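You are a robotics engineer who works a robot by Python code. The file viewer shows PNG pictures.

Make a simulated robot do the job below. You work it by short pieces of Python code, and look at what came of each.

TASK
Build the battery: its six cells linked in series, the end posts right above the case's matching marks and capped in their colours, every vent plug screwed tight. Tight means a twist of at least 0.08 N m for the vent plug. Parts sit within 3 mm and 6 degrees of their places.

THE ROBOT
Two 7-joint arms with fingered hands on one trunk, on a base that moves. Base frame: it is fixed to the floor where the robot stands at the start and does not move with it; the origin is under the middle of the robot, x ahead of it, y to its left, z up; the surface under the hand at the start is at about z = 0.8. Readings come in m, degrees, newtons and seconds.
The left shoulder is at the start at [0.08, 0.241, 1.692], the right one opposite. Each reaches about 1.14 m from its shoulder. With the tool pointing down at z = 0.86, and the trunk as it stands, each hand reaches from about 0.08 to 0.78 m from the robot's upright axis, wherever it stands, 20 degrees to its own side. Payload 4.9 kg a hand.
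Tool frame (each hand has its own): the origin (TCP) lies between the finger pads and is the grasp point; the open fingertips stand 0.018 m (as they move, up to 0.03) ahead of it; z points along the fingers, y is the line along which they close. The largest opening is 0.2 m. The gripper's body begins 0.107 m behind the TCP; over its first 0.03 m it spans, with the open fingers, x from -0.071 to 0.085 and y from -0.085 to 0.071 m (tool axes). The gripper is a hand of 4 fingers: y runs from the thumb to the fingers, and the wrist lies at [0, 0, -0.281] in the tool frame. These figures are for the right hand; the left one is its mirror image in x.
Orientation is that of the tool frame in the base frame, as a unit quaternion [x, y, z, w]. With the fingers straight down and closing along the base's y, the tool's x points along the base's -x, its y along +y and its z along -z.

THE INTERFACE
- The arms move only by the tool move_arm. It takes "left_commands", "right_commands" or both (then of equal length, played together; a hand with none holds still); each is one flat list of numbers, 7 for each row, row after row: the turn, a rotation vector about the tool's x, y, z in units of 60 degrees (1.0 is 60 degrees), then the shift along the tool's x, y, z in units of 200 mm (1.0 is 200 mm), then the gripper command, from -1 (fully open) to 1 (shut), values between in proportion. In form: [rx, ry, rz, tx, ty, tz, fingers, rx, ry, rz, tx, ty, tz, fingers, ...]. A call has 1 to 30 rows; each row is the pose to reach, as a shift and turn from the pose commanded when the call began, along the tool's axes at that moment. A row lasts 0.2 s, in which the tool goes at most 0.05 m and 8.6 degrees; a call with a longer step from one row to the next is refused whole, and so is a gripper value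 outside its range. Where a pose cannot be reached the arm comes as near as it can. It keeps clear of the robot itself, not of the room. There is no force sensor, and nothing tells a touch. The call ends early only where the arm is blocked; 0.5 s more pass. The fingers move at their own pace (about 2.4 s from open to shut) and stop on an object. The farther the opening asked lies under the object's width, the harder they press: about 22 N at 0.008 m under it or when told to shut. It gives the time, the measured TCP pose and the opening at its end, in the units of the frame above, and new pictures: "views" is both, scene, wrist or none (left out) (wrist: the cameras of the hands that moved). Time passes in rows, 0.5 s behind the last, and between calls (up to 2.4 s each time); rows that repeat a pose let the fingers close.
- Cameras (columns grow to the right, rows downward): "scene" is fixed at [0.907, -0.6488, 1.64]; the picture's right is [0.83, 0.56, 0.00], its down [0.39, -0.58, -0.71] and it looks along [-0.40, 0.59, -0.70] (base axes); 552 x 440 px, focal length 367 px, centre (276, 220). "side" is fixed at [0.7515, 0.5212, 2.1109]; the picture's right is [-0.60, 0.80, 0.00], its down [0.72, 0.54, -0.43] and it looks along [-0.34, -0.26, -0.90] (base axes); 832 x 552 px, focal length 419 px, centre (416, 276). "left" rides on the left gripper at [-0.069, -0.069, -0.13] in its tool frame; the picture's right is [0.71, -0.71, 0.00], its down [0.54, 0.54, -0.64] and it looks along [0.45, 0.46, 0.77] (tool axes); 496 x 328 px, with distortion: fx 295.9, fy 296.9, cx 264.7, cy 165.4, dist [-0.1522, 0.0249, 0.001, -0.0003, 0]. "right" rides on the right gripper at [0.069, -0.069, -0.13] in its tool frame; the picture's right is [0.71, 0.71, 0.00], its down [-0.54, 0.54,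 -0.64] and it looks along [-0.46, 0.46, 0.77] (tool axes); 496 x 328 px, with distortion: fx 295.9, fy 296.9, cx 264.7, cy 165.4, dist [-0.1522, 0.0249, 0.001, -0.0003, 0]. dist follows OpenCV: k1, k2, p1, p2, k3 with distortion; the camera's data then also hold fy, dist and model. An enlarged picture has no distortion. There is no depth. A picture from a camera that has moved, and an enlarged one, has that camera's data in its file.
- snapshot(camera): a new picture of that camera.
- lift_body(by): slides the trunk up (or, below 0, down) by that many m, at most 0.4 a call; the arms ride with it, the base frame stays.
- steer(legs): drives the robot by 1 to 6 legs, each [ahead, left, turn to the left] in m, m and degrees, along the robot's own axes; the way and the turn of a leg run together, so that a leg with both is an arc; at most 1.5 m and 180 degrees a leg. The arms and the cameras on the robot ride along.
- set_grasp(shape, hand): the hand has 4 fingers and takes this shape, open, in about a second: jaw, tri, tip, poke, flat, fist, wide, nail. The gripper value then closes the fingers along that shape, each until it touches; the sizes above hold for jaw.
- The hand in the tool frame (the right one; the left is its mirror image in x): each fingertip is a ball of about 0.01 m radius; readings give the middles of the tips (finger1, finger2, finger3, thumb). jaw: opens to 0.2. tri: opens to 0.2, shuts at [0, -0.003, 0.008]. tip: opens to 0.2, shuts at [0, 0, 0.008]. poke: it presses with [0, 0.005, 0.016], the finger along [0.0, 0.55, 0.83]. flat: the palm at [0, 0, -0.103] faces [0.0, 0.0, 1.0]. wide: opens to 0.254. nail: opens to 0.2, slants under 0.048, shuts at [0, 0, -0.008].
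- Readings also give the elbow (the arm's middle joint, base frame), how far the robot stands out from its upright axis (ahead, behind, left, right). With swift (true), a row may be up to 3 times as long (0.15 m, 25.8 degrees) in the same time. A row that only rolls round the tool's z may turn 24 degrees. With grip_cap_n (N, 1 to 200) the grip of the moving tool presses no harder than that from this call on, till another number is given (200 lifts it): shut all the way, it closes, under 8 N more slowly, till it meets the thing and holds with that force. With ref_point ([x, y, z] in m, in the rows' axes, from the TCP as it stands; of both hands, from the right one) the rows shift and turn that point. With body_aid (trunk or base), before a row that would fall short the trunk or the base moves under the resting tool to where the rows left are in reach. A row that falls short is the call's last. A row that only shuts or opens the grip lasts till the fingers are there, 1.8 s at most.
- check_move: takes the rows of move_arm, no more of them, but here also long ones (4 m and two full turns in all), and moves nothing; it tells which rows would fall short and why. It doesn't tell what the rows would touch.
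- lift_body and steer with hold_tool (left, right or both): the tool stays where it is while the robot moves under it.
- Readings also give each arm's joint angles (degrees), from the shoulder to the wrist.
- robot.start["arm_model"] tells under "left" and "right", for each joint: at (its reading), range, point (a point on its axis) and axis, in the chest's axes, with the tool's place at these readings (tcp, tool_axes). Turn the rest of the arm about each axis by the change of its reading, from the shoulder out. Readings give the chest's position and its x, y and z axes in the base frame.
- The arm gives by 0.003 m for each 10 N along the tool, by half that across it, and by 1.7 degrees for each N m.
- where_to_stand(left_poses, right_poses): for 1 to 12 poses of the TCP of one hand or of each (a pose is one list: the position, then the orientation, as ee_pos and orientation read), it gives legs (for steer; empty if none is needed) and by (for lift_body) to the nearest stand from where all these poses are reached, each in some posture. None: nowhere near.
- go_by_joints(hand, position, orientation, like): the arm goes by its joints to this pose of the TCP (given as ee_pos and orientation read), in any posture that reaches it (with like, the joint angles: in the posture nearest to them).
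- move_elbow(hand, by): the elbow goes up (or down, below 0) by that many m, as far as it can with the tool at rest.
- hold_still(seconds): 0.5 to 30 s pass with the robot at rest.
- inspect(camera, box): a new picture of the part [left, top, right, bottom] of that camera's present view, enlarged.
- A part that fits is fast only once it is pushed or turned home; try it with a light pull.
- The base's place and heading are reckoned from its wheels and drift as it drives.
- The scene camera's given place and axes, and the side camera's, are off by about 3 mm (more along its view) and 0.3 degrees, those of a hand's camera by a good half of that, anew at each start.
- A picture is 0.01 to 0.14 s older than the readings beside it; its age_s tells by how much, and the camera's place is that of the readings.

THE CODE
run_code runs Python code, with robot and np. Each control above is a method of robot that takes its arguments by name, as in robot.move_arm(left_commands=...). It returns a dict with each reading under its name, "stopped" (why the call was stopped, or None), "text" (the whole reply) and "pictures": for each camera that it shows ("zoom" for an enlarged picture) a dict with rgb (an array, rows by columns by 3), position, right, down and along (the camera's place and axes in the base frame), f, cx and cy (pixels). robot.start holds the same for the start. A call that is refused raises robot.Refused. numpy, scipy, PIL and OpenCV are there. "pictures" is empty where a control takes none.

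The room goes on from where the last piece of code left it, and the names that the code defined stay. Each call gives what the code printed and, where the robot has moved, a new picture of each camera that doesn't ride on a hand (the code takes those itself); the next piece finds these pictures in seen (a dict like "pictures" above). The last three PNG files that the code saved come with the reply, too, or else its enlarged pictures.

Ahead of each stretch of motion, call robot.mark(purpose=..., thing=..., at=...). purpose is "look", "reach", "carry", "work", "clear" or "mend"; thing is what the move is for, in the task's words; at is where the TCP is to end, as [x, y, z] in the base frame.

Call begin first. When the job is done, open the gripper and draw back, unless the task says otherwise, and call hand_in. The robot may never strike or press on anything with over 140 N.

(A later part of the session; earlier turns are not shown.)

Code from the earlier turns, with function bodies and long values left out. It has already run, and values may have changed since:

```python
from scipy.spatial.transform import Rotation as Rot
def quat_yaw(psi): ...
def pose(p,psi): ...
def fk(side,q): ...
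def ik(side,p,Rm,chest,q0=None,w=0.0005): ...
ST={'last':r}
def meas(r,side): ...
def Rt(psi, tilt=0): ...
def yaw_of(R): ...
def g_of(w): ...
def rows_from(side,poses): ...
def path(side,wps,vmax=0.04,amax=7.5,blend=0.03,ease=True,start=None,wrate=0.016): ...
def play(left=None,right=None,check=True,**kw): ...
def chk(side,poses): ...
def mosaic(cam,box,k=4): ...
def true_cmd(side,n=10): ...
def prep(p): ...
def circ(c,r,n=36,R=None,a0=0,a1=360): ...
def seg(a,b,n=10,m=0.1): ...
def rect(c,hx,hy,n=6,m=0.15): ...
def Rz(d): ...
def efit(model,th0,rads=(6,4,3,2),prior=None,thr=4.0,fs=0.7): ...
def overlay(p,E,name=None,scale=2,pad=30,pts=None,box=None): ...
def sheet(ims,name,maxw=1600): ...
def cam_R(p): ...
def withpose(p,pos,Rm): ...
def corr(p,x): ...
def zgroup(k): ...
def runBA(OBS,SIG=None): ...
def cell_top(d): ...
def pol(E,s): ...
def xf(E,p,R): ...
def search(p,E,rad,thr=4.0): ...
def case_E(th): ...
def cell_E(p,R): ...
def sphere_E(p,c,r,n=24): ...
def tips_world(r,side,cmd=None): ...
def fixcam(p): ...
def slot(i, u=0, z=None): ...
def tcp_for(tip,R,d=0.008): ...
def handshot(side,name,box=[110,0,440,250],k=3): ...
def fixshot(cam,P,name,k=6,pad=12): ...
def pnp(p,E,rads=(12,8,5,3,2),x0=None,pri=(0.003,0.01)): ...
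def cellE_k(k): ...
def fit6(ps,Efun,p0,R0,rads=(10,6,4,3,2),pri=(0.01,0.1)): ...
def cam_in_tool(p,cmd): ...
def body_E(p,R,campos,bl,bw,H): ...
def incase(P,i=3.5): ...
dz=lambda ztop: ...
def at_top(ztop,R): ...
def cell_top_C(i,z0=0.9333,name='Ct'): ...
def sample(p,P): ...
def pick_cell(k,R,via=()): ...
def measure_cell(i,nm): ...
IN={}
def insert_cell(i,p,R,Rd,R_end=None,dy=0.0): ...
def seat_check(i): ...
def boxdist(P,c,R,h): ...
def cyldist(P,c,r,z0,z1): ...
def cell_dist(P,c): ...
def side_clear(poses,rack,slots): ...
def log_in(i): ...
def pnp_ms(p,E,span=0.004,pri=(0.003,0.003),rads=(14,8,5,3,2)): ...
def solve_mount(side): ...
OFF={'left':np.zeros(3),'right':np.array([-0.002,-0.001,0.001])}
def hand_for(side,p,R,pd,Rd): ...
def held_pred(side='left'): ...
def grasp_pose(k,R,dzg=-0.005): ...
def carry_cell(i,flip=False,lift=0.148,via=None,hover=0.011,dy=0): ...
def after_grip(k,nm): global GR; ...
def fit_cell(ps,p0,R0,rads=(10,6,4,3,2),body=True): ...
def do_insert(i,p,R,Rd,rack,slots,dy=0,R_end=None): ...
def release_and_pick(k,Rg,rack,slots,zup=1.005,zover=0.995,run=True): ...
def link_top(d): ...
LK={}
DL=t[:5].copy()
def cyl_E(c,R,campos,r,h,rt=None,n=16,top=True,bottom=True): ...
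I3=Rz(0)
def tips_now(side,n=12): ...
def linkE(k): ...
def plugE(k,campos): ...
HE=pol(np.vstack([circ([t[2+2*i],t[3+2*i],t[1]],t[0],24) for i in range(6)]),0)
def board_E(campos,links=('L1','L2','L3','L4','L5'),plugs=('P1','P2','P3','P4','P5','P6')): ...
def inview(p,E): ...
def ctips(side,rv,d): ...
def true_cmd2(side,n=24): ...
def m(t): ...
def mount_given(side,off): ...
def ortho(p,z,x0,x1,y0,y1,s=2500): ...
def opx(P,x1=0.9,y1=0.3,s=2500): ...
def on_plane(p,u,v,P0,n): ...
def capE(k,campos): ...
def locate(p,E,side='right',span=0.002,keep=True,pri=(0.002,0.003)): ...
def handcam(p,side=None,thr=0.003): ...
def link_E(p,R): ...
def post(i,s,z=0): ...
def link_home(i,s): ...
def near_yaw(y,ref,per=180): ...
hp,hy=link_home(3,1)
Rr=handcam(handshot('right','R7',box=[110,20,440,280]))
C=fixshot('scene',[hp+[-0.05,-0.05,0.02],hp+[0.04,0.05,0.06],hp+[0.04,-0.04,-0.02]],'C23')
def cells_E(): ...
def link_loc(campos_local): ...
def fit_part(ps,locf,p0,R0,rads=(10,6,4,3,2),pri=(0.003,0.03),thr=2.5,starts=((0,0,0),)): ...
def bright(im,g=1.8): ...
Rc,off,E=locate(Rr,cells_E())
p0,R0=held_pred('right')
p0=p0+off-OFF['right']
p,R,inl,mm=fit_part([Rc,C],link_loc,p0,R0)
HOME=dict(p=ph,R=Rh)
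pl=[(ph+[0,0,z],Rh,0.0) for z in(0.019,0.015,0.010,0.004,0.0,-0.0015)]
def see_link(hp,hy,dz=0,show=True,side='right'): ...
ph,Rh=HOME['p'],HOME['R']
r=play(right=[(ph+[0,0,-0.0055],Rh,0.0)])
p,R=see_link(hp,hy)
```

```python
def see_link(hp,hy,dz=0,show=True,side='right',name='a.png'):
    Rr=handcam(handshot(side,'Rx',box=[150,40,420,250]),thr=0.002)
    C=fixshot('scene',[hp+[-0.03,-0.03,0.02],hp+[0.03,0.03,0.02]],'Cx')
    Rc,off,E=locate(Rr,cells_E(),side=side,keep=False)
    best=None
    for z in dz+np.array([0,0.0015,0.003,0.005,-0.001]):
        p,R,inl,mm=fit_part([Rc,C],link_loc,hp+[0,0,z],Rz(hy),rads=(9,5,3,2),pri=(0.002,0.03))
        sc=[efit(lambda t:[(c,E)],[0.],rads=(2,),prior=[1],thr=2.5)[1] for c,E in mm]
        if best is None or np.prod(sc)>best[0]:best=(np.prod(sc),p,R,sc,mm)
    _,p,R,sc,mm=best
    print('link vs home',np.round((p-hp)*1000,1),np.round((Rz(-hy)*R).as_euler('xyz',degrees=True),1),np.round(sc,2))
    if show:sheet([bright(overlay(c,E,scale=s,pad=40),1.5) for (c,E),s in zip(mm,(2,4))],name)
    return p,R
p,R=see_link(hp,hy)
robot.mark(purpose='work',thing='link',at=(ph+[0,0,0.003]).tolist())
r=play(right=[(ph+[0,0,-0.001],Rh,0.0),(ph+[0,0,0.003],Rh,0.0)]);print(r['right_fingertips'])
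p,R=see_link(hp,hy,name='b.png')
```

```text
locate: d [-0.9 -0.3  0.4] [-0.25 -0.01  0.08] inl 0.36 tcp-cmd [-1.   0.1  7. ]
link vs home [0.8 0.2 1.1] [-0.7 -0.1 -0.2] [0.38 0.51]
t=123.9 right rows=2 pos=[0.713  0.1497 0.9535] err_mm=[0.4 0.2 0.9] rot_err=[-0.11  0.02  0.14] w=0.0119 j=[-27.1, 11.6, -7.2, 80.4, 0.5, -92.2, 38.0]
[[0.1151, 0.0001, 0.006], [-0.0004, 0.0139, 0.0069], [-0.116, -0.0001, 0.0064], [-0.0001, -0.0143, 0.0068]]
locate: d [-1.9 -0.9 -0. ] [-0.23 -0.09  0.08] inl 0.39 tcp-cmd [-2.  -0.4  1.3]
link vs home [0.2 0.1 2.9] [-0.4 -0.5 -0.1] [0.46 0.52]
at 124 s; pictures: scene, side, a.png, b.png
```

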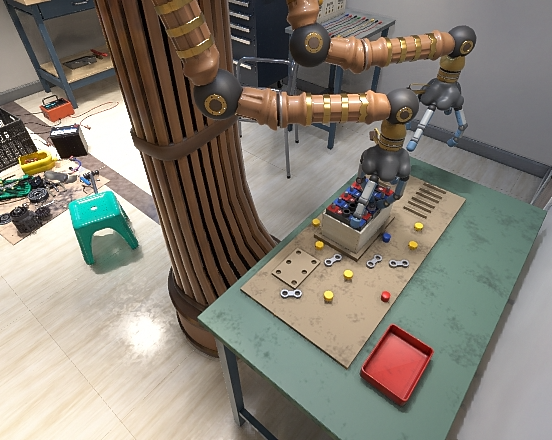

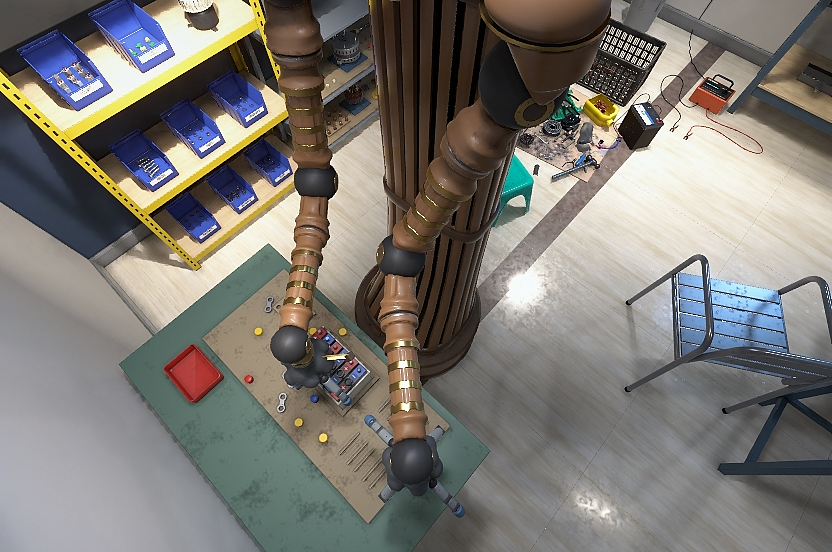

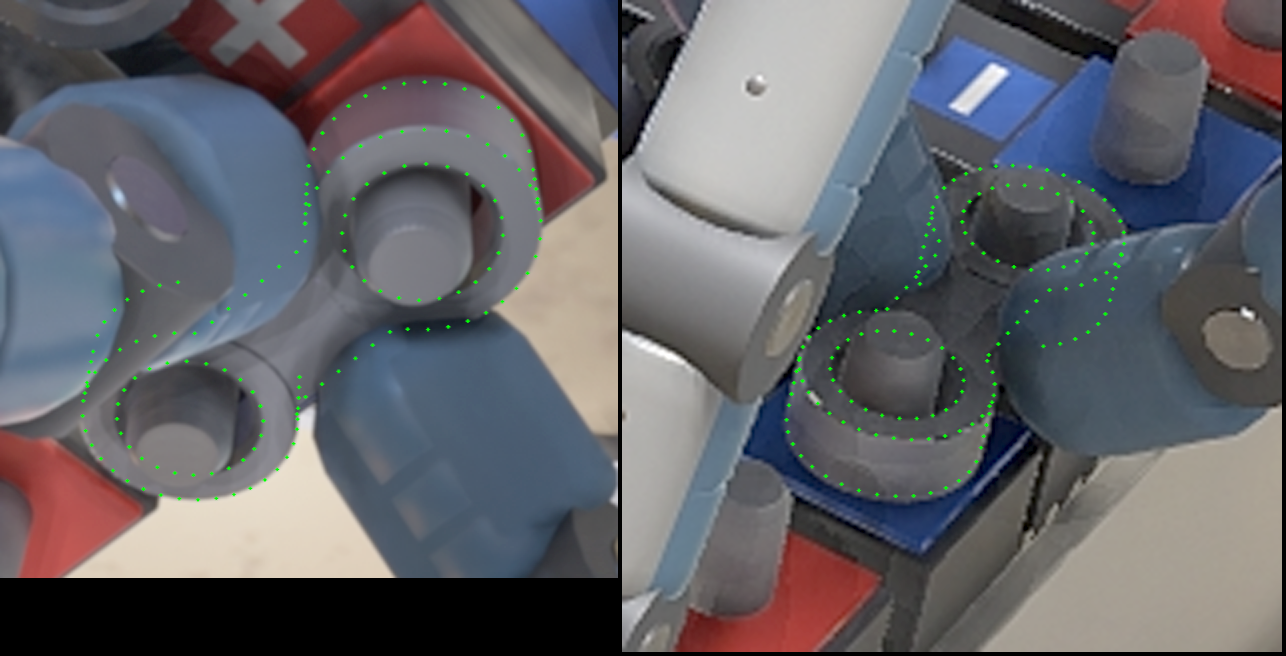

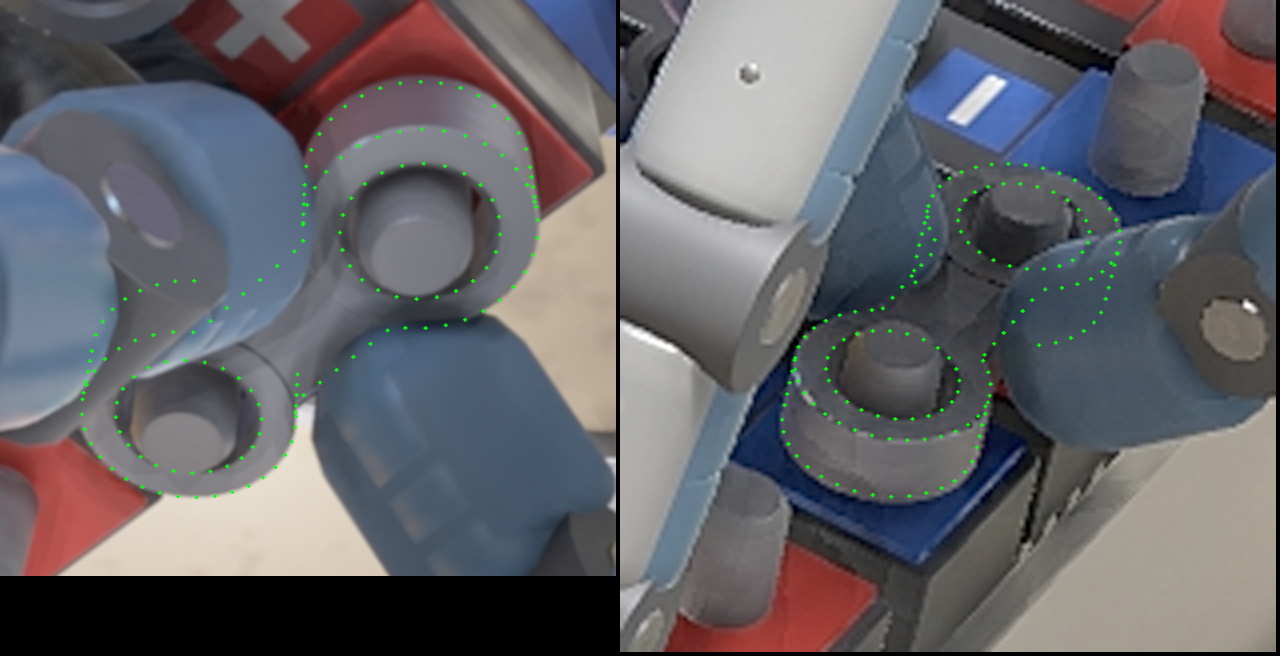

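```python
robot.mark(purpose='work',thing='link',at=(ph+[0,0,-0.0055]).tolist())
r=play(right=[(ph+[0,0,0.001],Rh,0.0),(ph+[0,0,0.001],Rh,0.021)]);print(r['right_fingertips'])
p,R=see_link(hp,hy,name='a.png')
r=play(right=[(ph+[0,0,0.0055],Rh,0.021),(ph+[0,0,0.0055],Rh,0.0)],grip_cap_n=22);print(r['right_fingertips'])
r=play(right=[(ph+[0,0,z],Rh,0.0) for z in(0.0055,0.002,-0.002,-0.0055)]);print(r['right_fingertips'])
p,R=see_link(hp,hy,name='b.png')
```

```text
t=126.1 right rows=2 pos=[0.7129 0.1489 0.9507] err_mm=[ 0.3 -0.6  0.1] rot_err=[-0.11  0.02  0.14] w=0.0222 j=[-27.0, 11.6, -7.1, 80.2, 0.5, -92.0, 37.9]
[[0.1445, 0.0005, -0.013], [-0.0001, 0.019, 0.0077], [-0.146, 0.0001, -0.0138], [0.0, -0.0203, 0.0079]]
locate: d [-1.6 -0.9  0.4] [-0.27 -0.09  0.12] inl 0.44 tcp-cmd [-1.8 -0.4  1.7]
link vs home [0.5 0.4 1.4] [-0.3 -0.1 -0.1] [0.53 0.68]
t=127.8 right rows=2 pos=[0.7129 0.1488 0.9552] err_mm=[ 0.3 -0.7  0.1] rot_err=[-0.03 -0.06 -0.02] w=0.0052 j=[-27.0, 11.6, -7.1, 81.0, 0.5, -92.7, 38.0]
[[0.1387, -0.0003, -0.0076], [0.0006, 0.0086, 0.0066], [-0.1374, 0.0008, -0.007], [0.0009, -0.0088, 0.0056]]
t=129.1 right rows=4 pos=[0.7129 0.1501 0.9562] err_mm=[ 0.3  0.6 12.1] rot_err=[ 0.06  0.02 -0.03] w=0.0062 j=[-26.9, 12.0, -7.1, 80.1, 0.6, -92.4, 37.8]
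[[0.1275, 0.0006, 0.0004], [0.0006, 0.0086, 0.0066], [-0.1278, 0.0002, -0.0003], [0.0, -0.008, 0.0051]]
locate: d [-1.2 -1.7 -0.1] [-0.1  -0.12  0.12] inl 0.39 tcp-cmd [-1.4 -1.2 13.3]
link vs home [-0.1  0.8  0.9] [-1.1 -0.4  0.6] [0.35 0.4 ]
at 129 s; pictures: scene, side, a.png, b.png
```

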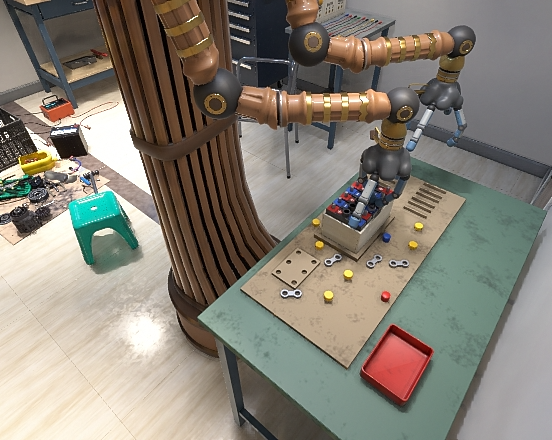

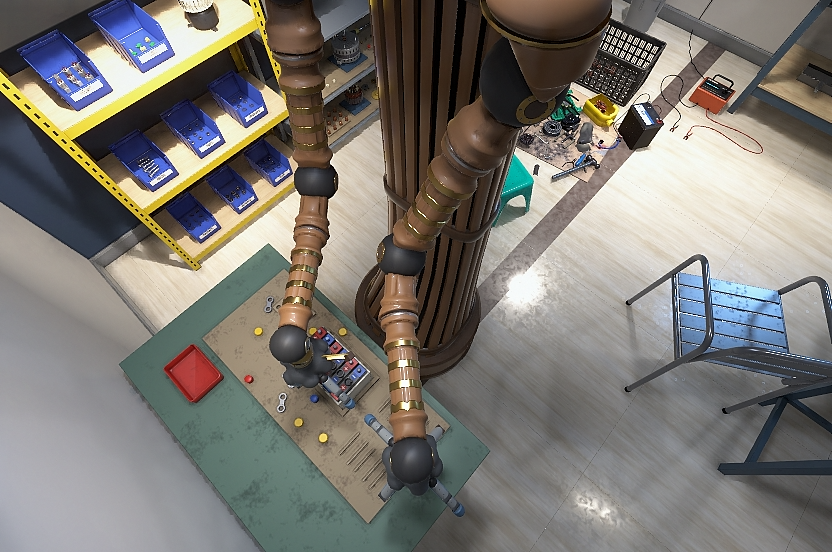

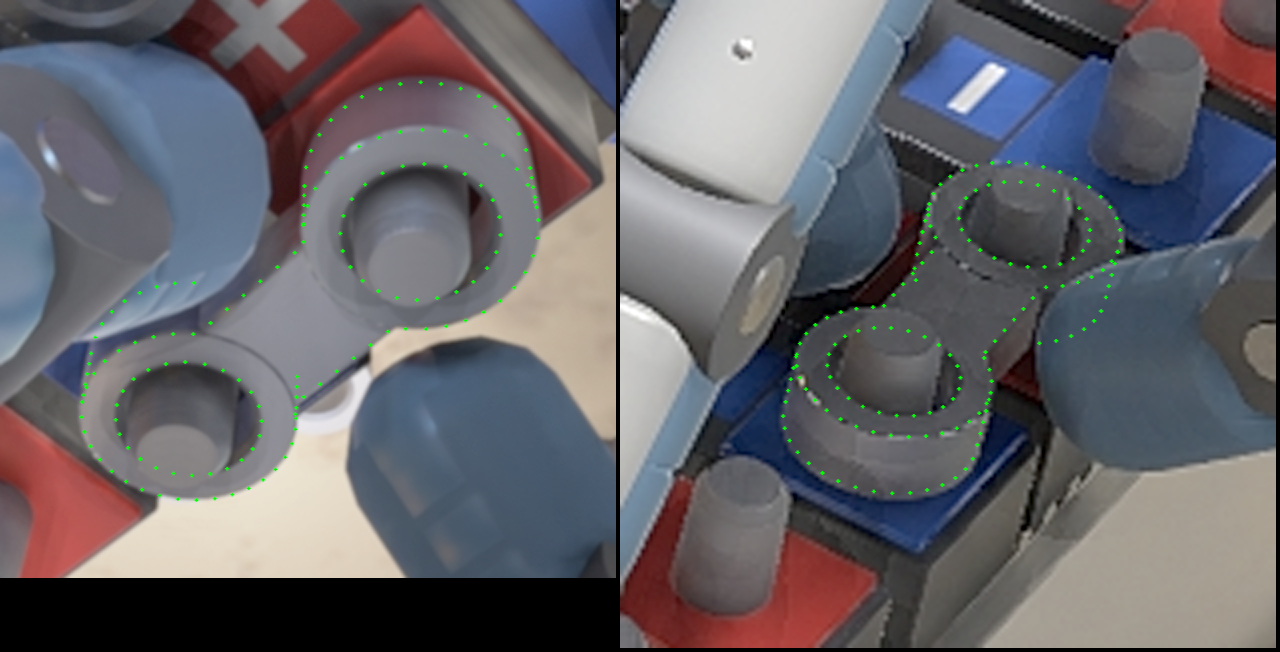

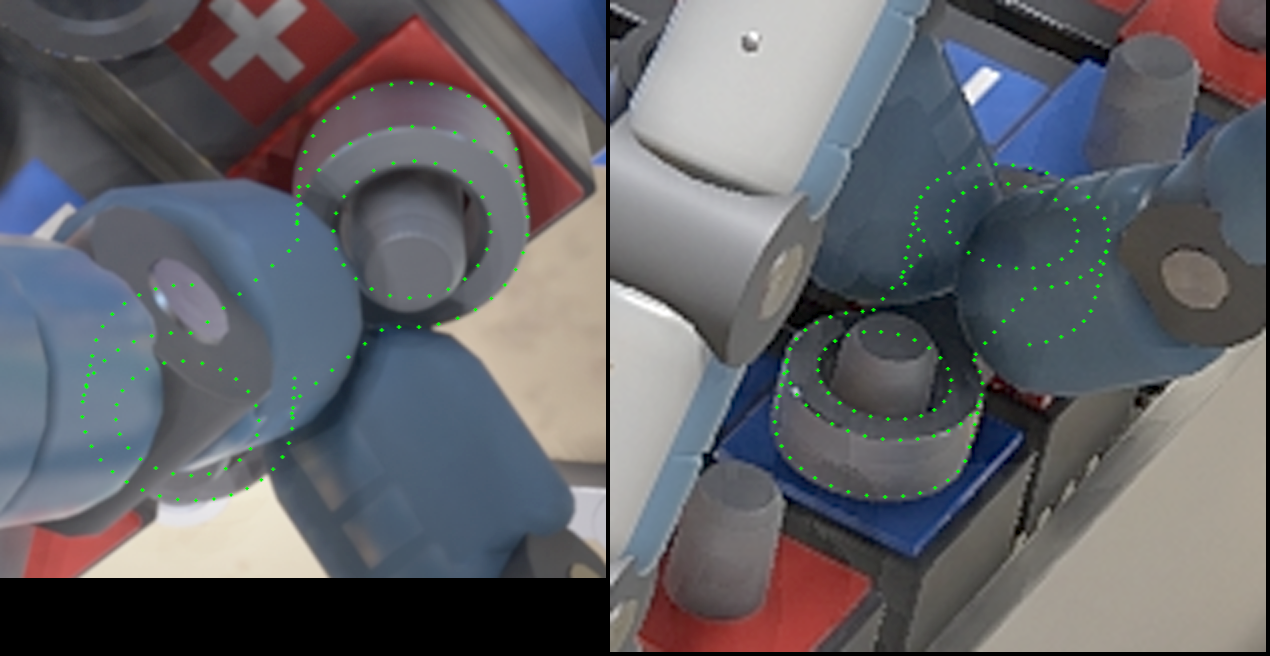

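```python
robot.mark(purpose='work',thing='link',at=(ph+[0,0,0.0045]).tolist())
r=play(right=[(ph+[0,0,0.003],Rh,0.0),(ph+[0,0,0.008],Rh,0.0),(ph+[0,0,0.008],Rh,0.021),(ph+[0,0,0.001],Rh,0.021)],grip_cap_n=8);print(r['right_fingertips'])
p,R=see_link(hp,hy,name='a.png')
r=play(right=[(ph+[0,0,0.001],Rh,0.0),(ph+[0,0,0.001],Rh,0.0),(ph+[0,0,0.001],Rh,0.0),(ph+[0,0,0.0045],Rh,0.0)]);print(r['right_fingertips'])
p,R=see_link(hp,hy,name='b.png')
```

```text
t=130.9 right rows=4 pos=[0.7119 0.1482 0.9501] err_mm=[-0.7 -1.3 -0.5] rot_err=[-0.02  0.1   0.06] w=0.0206 j=[-26.9, 11.6, -7.2, 80.2, 0.5, -92.0, 37.9]
[[0.1462, 0.0001, -0.0129], [0.0007, 0.0218, 0.0072], [-0.1461, 0.0002, -0.0131], [0.0, -0.0203, 0.0084]]
locate: d [-2.1 -2.1  0.2] [-0.36 -0.11  0.08] inl 0.39 tcp-cmd [-2.2 -1.7  1.5]
link vs home [-1.1  0.3  1.4] [ 0.2  0.3 -0.2] [0.5  0.67]
t=132.8 right rows=4 pos=[0.7125 0.1481 0.9552] err_mm=[-0.1 -1.4  1.1] rot_err=[-0.11  0.02  0.06] w=0.0084 j=[-26.9, 11.5, -7.2, 80.7, 0.5, -92.4, 37.9]
[[0.1192, 0.0002, 0.0043], [0.0001, 0.0149, 0.0082], [-0.1188, -0.0002, 0.0052], [0.0002, -0.0141, 0.0077]]
locate: d [-1.9 -2.2 -0.3] [-0.17  0.04  0.04] inl 0.39 tcp-cmd [-2.1 -1.7  1. ]
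link vs home [0.2 0.5 4.3] [-4.4  1.8  0.1] [0.56 0.63]
at 133 s; pictures: scene, side, a.png, b.png
```

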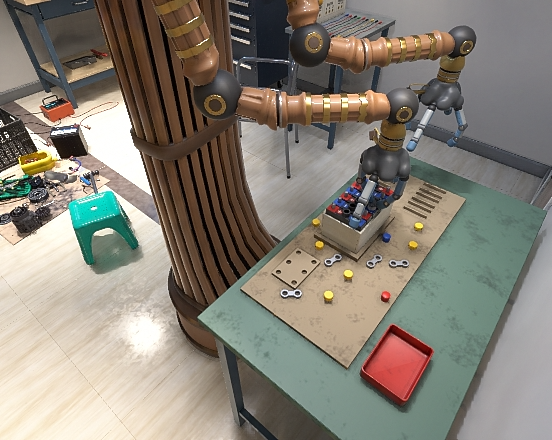

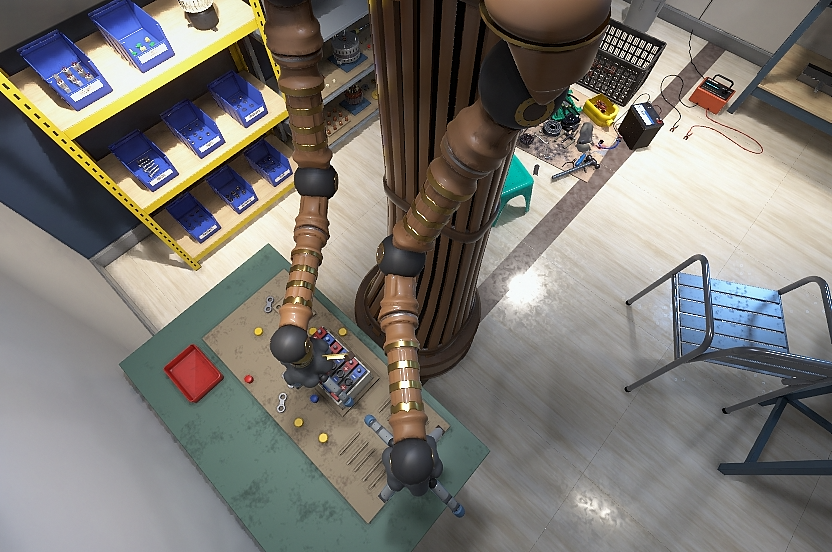

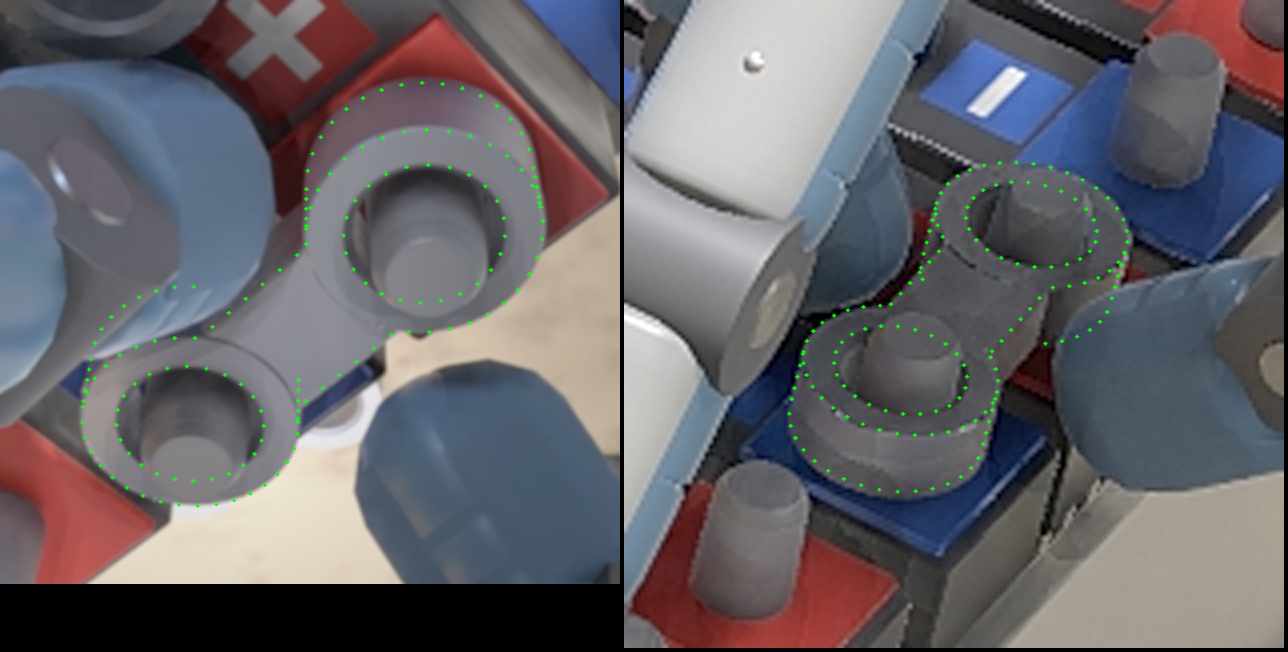

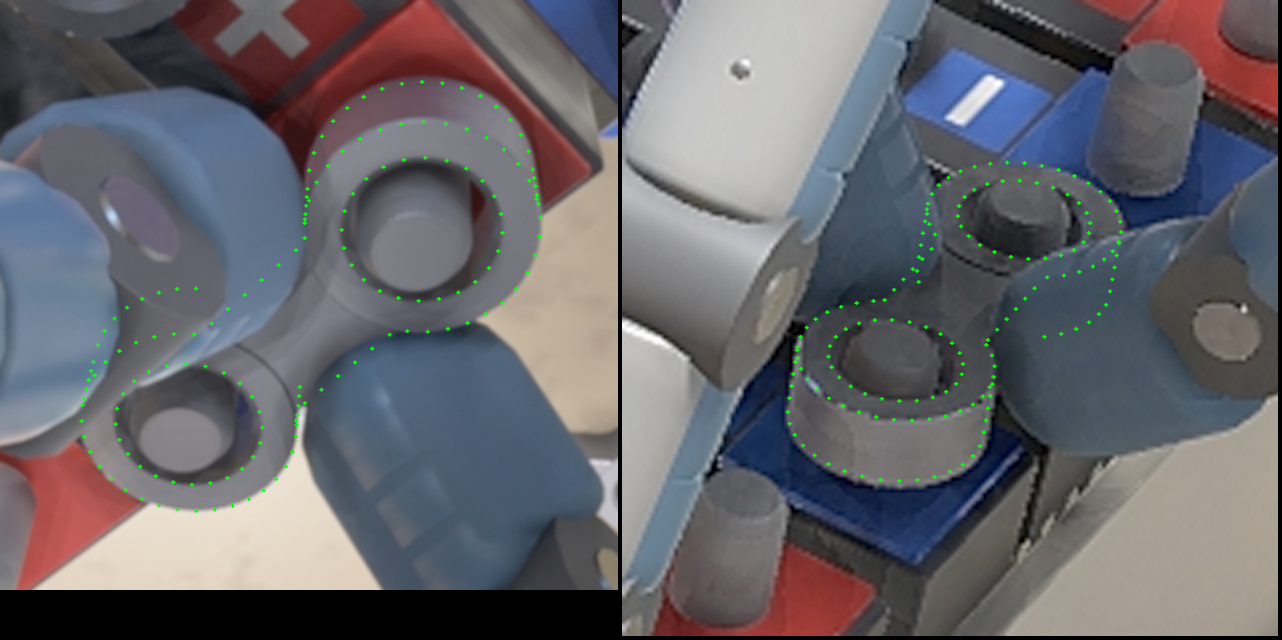

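```python
robot.mark(purpose='clear',thing='link',at=(ph+[0,0,0.04]).tolist())
p1=ph+[0,0,0.0012]
r=play(right=[(p1,Rh,0.0),(p1,Rh,0.022)])
def off_at(side,P):
    # scene frame minus commanded, as measured along the board
    if side=='left':return OFF['left']
    f=np.clip((P[1]+0.2)/0.35,0,1.3);return np.array([-0.0003-0.0018*f,0.0002-0.001*f,0.0012])
def ring_c(k,s): return LK[k][:3]+Rz(LK[k][3]).apply([s*DL[0],0,0])
k='L5';Rk=Rt(LK[k][3]-58);c=ring_c(k,-1);g=np.array([c[0],c[1],0.8345])-off_at('right',c)
pl=path('right',[([p1[0],p1[1],0.99],Rh,0.024),([0.66,-0.07,0.985],Rk,0.034),(g+[0,0,0.05],Rk,0.034),(g+[0,0,0.004],Rk,0.034)],vmax=0.04,blend=0.02)
pl+=[(g,Rk,0.034),(g,Rk,0.0)]
t=chk('right',pl);print(len(pl),t,side_clear(pl,[],range(1,7)));assert t.startswith('every')
robot.mark(purpose='reach',thing='link',at=g.tolist())
r=play(right=pl,grip_cap_n=10);print(r['right_fingertips'])
Rr=handcam(handshot('right','R8',box=[110,20,440,280]))
Rc,off,E=locate(Rr,np.vstack([linkE('L5'),HE,plugE('P1',Rr['position']),plugE('P2',Rr['position'])]),keep=False)
sheet([overlay(Rc,E,scale=1,pad=100)],'a.png')
def settled_link(i,s):
    hp,hy=link_home(i,s)
    C=fixshot('scene',[hp+[-0.03,-0.03,0.02],hp+[0.03,0.03,0.02]],'Cx');S=fixshot('side',[hp+[-0.03,-0.03,0.02],hp+[0.03,0.03,0.02]],'Sx')
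    p,R,inl,mm=fit_part([S,C],link_loc,hp+[0,0,0.0012],Rz(hy),rads=(5,3,2),pri=(0.003,0.05))
    print('link',i,'vs home',np.round((p-hp)*1000,1),np.round((Rz(-hy)*R).as_euler('xyz',degrees=True),1),round(inl,2))
    sheet([overlay(c,E,scale=4,pad=30) for c,E in mm],'b.png');return p,R
LIN={3:settled_link(3,1)}
```

```text
t=134.5 right rows=2 pos=[0.7128 0.1492 0.9506] err_mm=[ 0.2 -0.3 -0.2] rot_err=[-0.11  0.02  0.06] w=0.0226 j=[-27.0, 11.6, -7.2, 80.1, 0.5, -91.9, 38.0]
15 every row is in reach
right fingertips at the last pose, as now bent (base frame): [[0.681, -0.047, 0.845], [0.64, -0.188, 0.825], [0.562, -0.311, 0.845], [0.602, -0.17, 0.825]] [18 22 20 18 17 17 18 23 28 47 73 82 82 82 82]
t=139.2 right rows=15 pos=[ 0.6211 -0.1804  0.8348] err_mm=[-0.5 -1.5  1.5] rot_err=[-0.03 -0.16  0.07] w=0.0178 j=[-8.1, -8.6, 11.5, 86.3, 1.8, -77.7, 20.4]
[[0.1337, -0.0001, -0.0024], [0.0004, 0.0133, 0.0049], [-0.1363, -0.0005, -0.0053], [-0.0002, -0.013, 0.0053]]
locate: d [-0.7 -1.5  3.8] [-0.01 -0.14 -0.11] inl 0.44 tcp-cmd [-0.8 -1.   5.1]
link 3 vs home [0.6 0.7 0.9] [-0.1 -0.4  0.1] 0.9
at 139 s; pictures: scene, side, a.png, b.png
```

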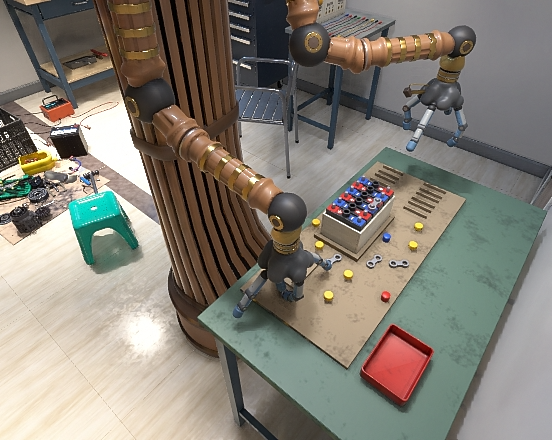

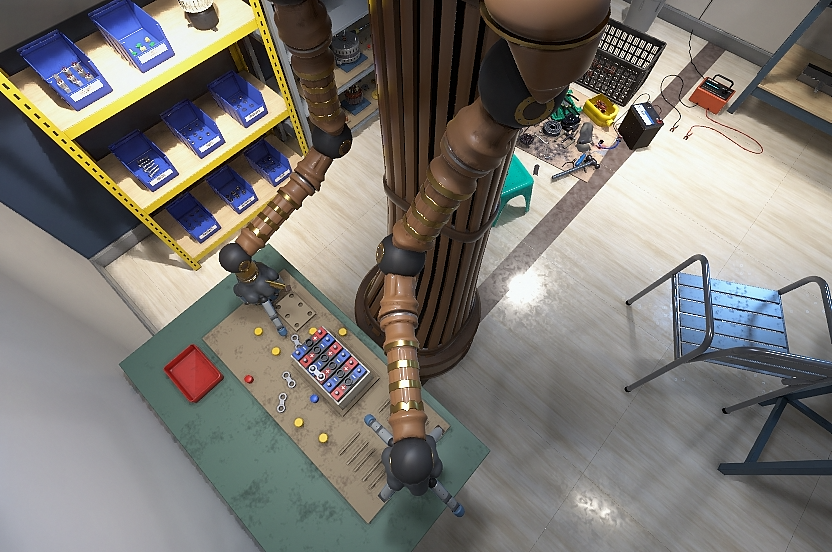

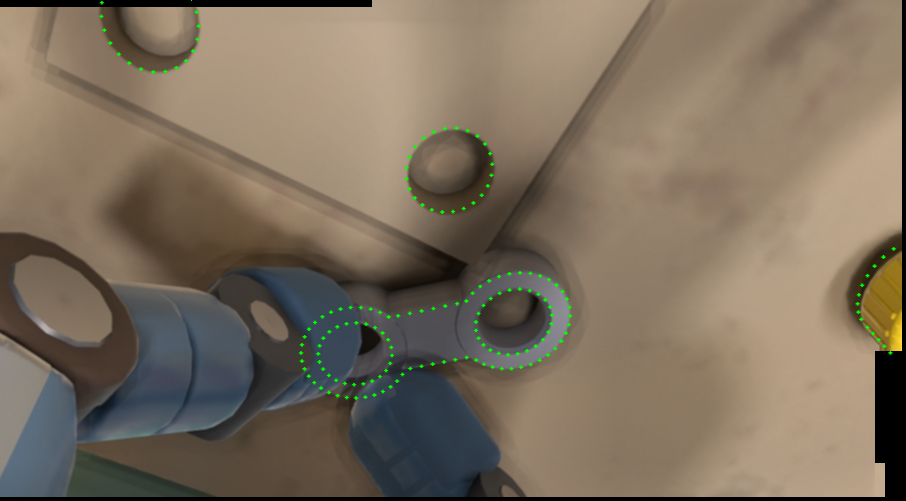

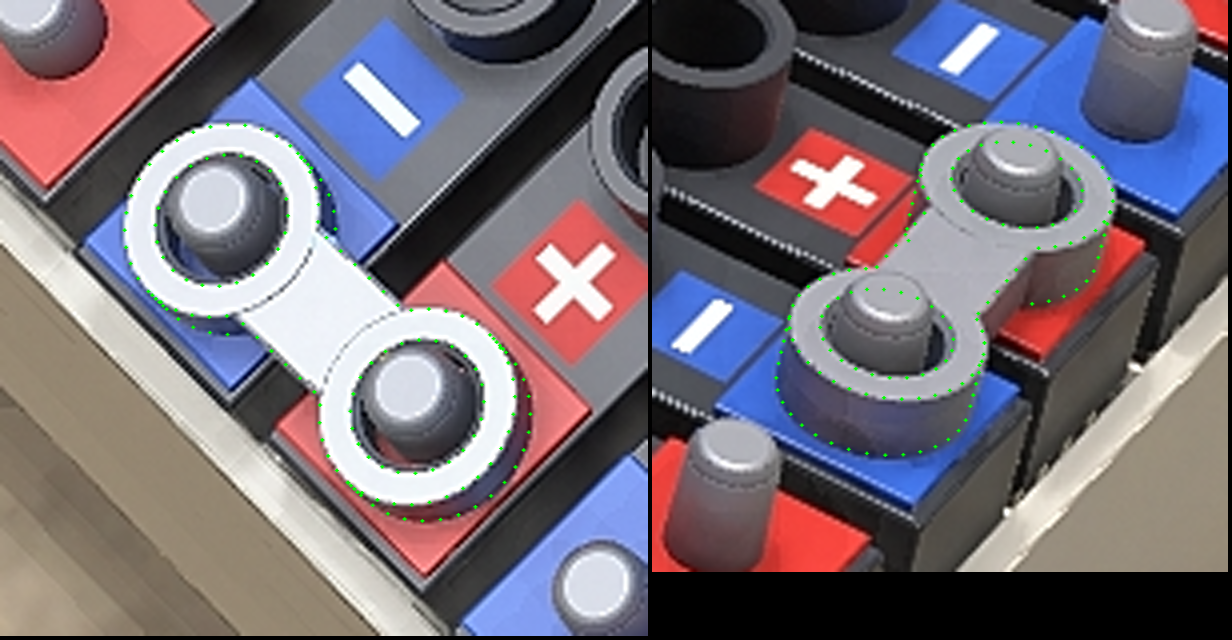

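```python
print(tips_now('right'));print(ST['last']['text'])
C=fixshot('scene',[g+[-0.05,0,0.03],g+[0.05,0.03,-0.02]],'Cx');S=fixshot('side',[g+[-0.05,0,0.03],g+[0.05,0.03,-0.02]],'Sx')
sheet([bright(overlay(c,linkE('L5'),scale=4,pad=70),1.4) for c in(C,S)],'a.png',1900)
```

```text
[[ 0.1341 -0.0004 -0.003 ]
 [ 0.0001  0.0128  0.005 ]
 [-0.1359 -0.0001 -0.005 ]
 [-0.0001 -0.0132  0.005 ]]
t: 139.2
left_ee_pos: [0.7401, 0.5007, 1.0]
left_orientation: [0.744, 0.668, 0.0, 0.002]
left_grip_width: 0.1269
left_shape: tip
left_fingertips: [[-0.1453, -0.0001, -0.0115], [0.0001, 0.074, 0.0084], [0.1457, -0.0002, -0.0128], [0.0001, -0.0725, 0.0079]]
left_joint angles: [-44.4, 25.4, 85.6, 92.5, -25.1, -94.1, -48.7]
left_elbow: [0.4196, 0.2324, 1.2888]
right_ee_pos: [0.6211, -0.1804, 0.8348]
right_orientation: [0.84, 0.542, 0.001, 0.001]
right_grip_width: 0.0178
right_shape: tip
right_fingertips: [[0.1337, -0.0001, -0.0024], [0.0004, 0.0133, 0.0049], [-0.1363, -0.0005, -0.0053], [-0.0002, -0.013, 0.0053]]
right_joint angles: [-8.1, -8.6, 11.5, 86.3, 1.8, -77.7, 20.4]
right_elbow: [0.2254, -0.1505, 1.242]
right joints allow a turn about the tool's z of: [150.0, -200.0]
trunk travel left (down, up): [-0.71, 0.13]
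robot x, y, heading: [0.1704, 0.1018, -0.1]
stands out: [0.676, 0.3, 0.561, 0.42]
chest position: [0.1748, 0.1019, 1.6918]
chest axes: [[1.0, -0.0028, -0.0025], [0.0028, 1.0, -0.0001], [0.0025, 0.0001, 1.0]]
at 139 s; pictures: scene, side, a.png
```

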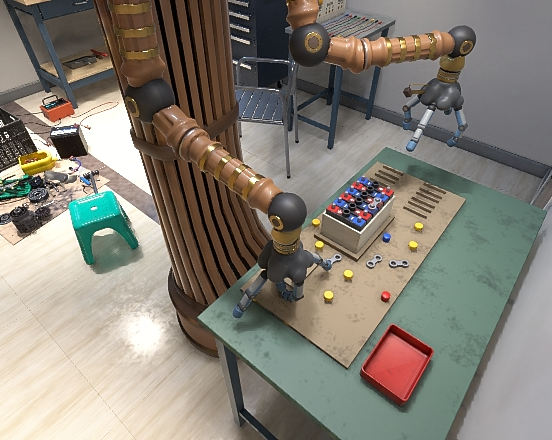

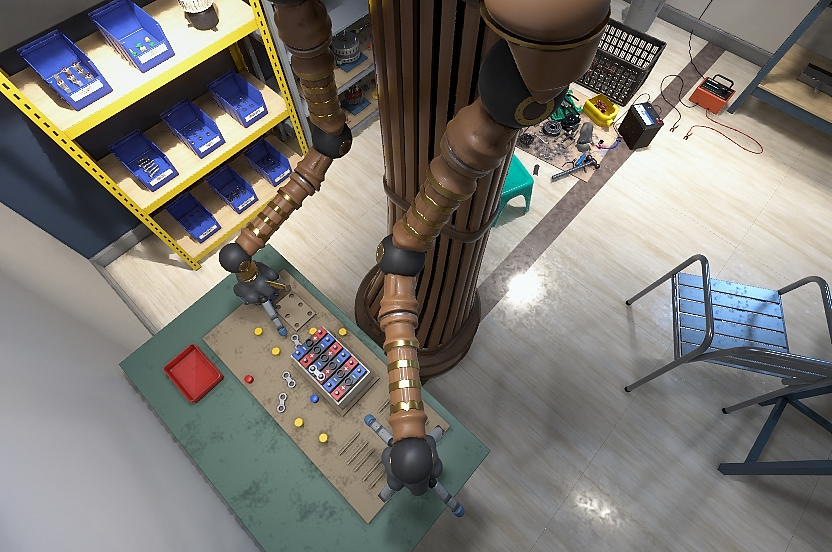

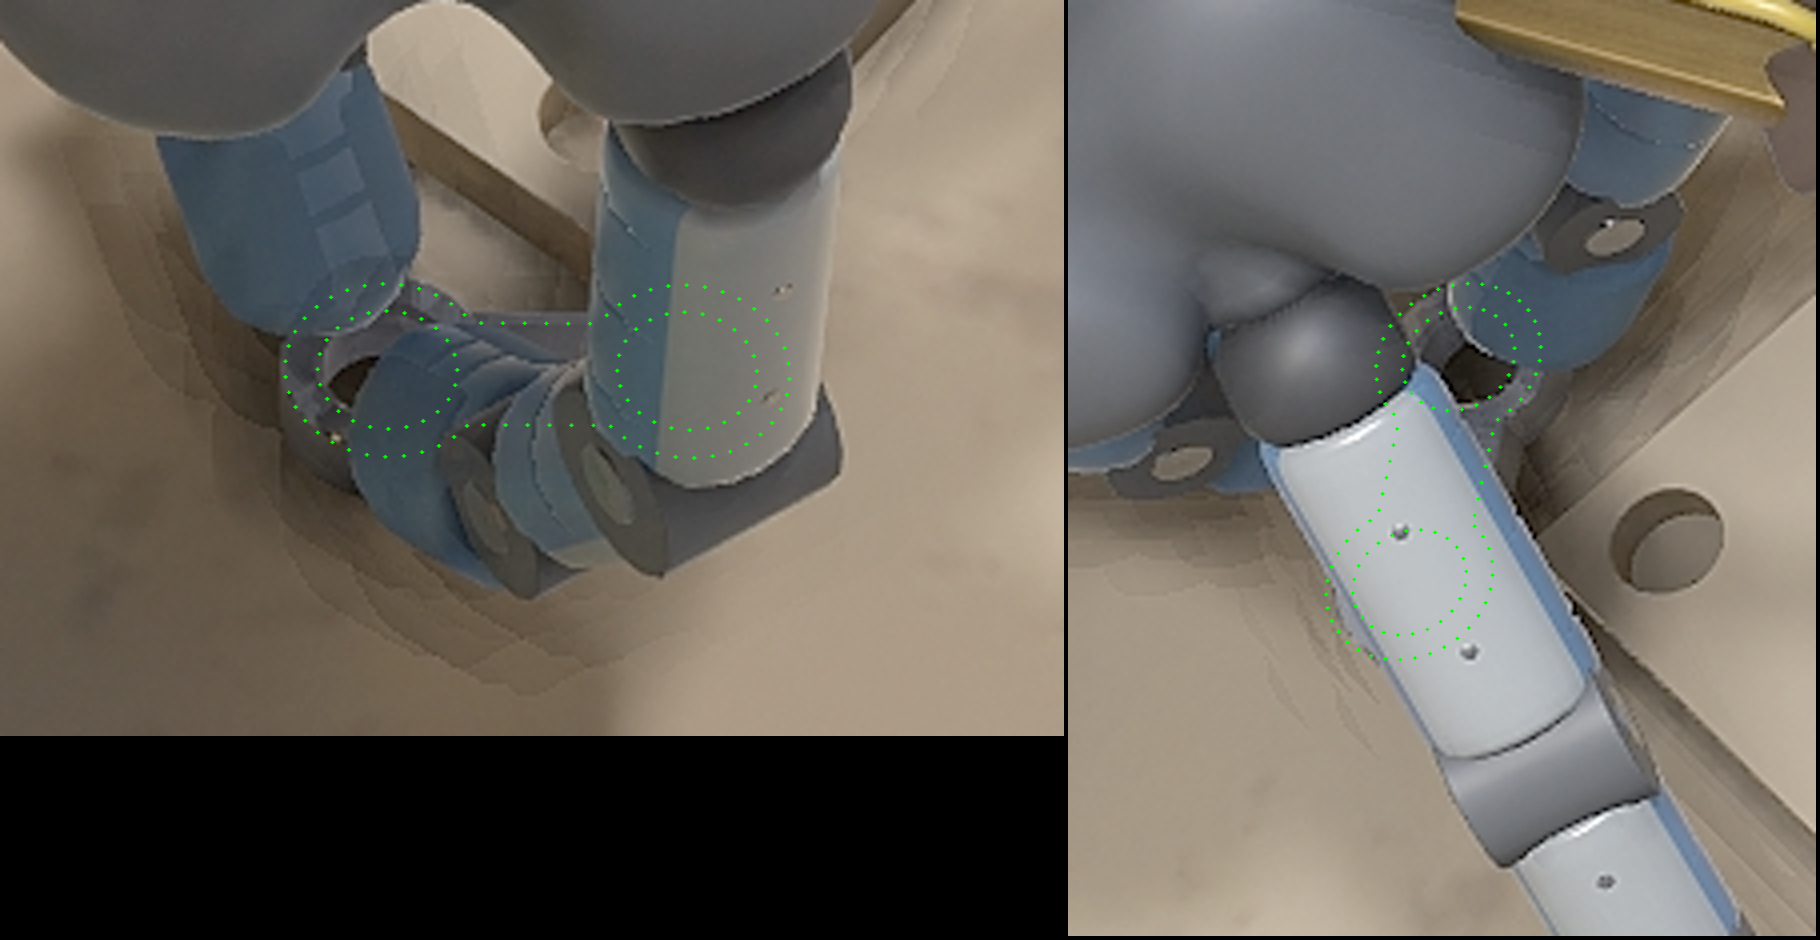

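```python
robot.mark(purpose='mend',thing='link',at=g.tolist())
g2=g-[0,0,0.0012]
r=play(right=[(g+[0,0,0.003],Rk,0.034),(g+[0,0,0.003],Rk,0.034),(g2,Rk,0.032)]);print(r['right_fingertips'])
r=play(right=[(g2,Rk,0.0)],grip_cap_n=6);print(r['right_fingertips'])
Rr=handcam(handshot('right','R8',box=[110,20,440,280]))
Rc,off,E=locate(Rr,np.vstack([linkE('L5'),HE,plugE('P1',Rr['position']),plugE('P2',Rr['position'])]),keep=False)
sheet([overlay(Rc,E,scale=1,pad=100)],'a.png');print(tips_now('right'))
```

```text
t=141.0 right rows=3 pos=[ 0.6211 -0.1787  0.8316] err_mm=[-0.5  0.2 -0.5] rot_err=[-0.03 -0.16  0.07] w=0.0334 j=[-8.1, -8.5, 11.4, 85.7, 1.8, -77.1, 20.4]
[[0.1456, 0.0004, -0.0134], [0.0003, 0.0254, 0.0081], [-0.1462, -0.0008, -0.013], [0.0, -0.0263, 0.008]]
t=142.5 right rows=1 pos=[ 0.6209 -0.178   0.832 ] err_mm=[-0.7  0.9 -0.1] rot_err=[0.   0.   0.07] w=0.0181 j=[-8.1, -8.6, 11.4, 85.8, 1.8, -77.2, 20.5]
[[0.134, 0.0002, -0.0035], [-0.0002, 0.0179, 0.0081], [-0.1344, -0.0002, -0.0033], [0.0002, -0.0188, 0.008]]
locate: d [-0.8 -0.7  0.7] [-0.21 -0.04 -0.05] inl 0.52 tcp-cmd [-1.  -0.2  2.1]
[[ 0.1341 -0.0004 -0.0039]
 [ 0.0002  0.0178  0.0081]
 [-0.1339 -0.0001 -0.0029]
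 [-0.     -0.0191  0.0081]]
at 142 s; pictures: scene, side, a.png
```

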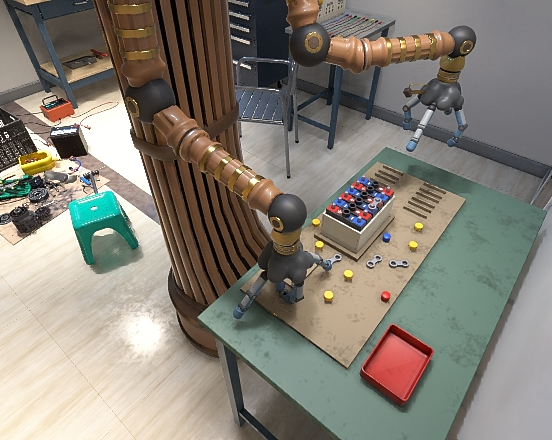

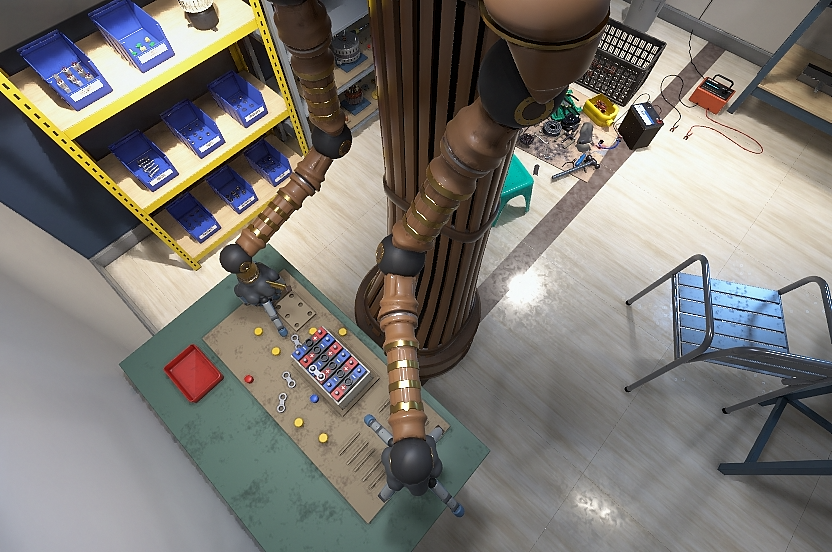

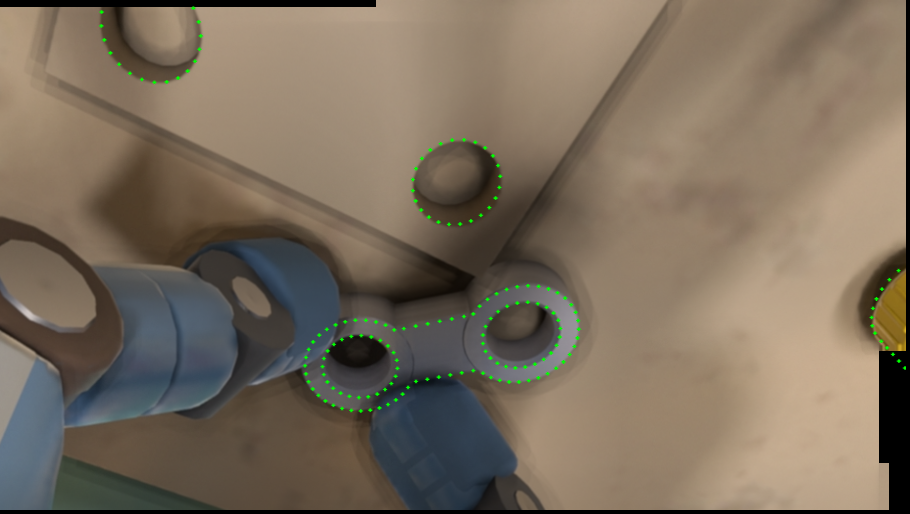

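```python
def lift_check(k,g,Rk,Eref,h=0.026,side='right'):
    robot.mark(purpose='carry',thing='link',at=(g+[0,0,h]).tolist())
    r=play(**{side:[(g+[0,0,z],Rk,0.0) for z in(0.003,0.009,0.017,h)]});print(r[side+'_fingertips'])
    Rr=handcam(handshot(side,'Rx',box=[110,20,440,280]))
    Rc,off,E=locate(Rr,Eref(Rr['position']),keep=False)
    p0=LK[k][:3]+[0,0,h]
    C=fixshot('scene',[p0+[-0.04,-0.03,0.02],p0+[0.04,0.03,-0.02]],'Cx');S=fixshot('side',[p0+[-0.04,-0.03,0.02],p0+[0.04,0.03,-0.02]],'Sx')
    p,R,inl,mm=fit_part([Rc,C,S],link_loc,p0,Rz(LK[k][3]),rads=(14,9,5,3,2),pri=(0.003,0.08),starts=((0,0,0),(0,0,-0.003),(0,0,0.002)))
    print('in hand',np.round((p-p0)*1000,1),np.round((Rz(-LK[k][3])*R).as_euler('xyz',degrees=True),1),round(inl,2))
    sheet([bright(overlay(c,E,scale=s,pad=40),1.4) for (c,E),s in zip(mm,(2,3,3))],'a.png',1900)
    return p,R,off
p,R,off=lift_check('L5',g2,Rk,lambda c:np.vstack([HE,plugE('P1',c),plugE('P2',c),linkE('L3')]))
```

```text
t=143.8 right rows=4 pos=[ 0.6209 -0.1774  0.8591] err_mm=[-0.7  1.5  1. ] rot_err=[-0.03 -0.16  0.07] w=0.0045 j=[-8.0, -9.6, 11.2, 90.5, 2.0, -80.8, 20.7]
[[0.1452, 0.0004, -0.0123], [-0.0001, 0.0129, 0.0081], [-0.1455, -0.0004, -0.0121], [0.0, -0.013, 0.0095]]
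locate: d [-1.7 -1.3  0.4] [-0.03  0.01  0.18] inl 0.89 tcp-cmd [-1.9 -0.8  1.8]
in hand [ 0.7 -0.2  1.6] [6.8 0.9 1.1] 0.24
at 144 s; pictures: scene, side, a.png
```

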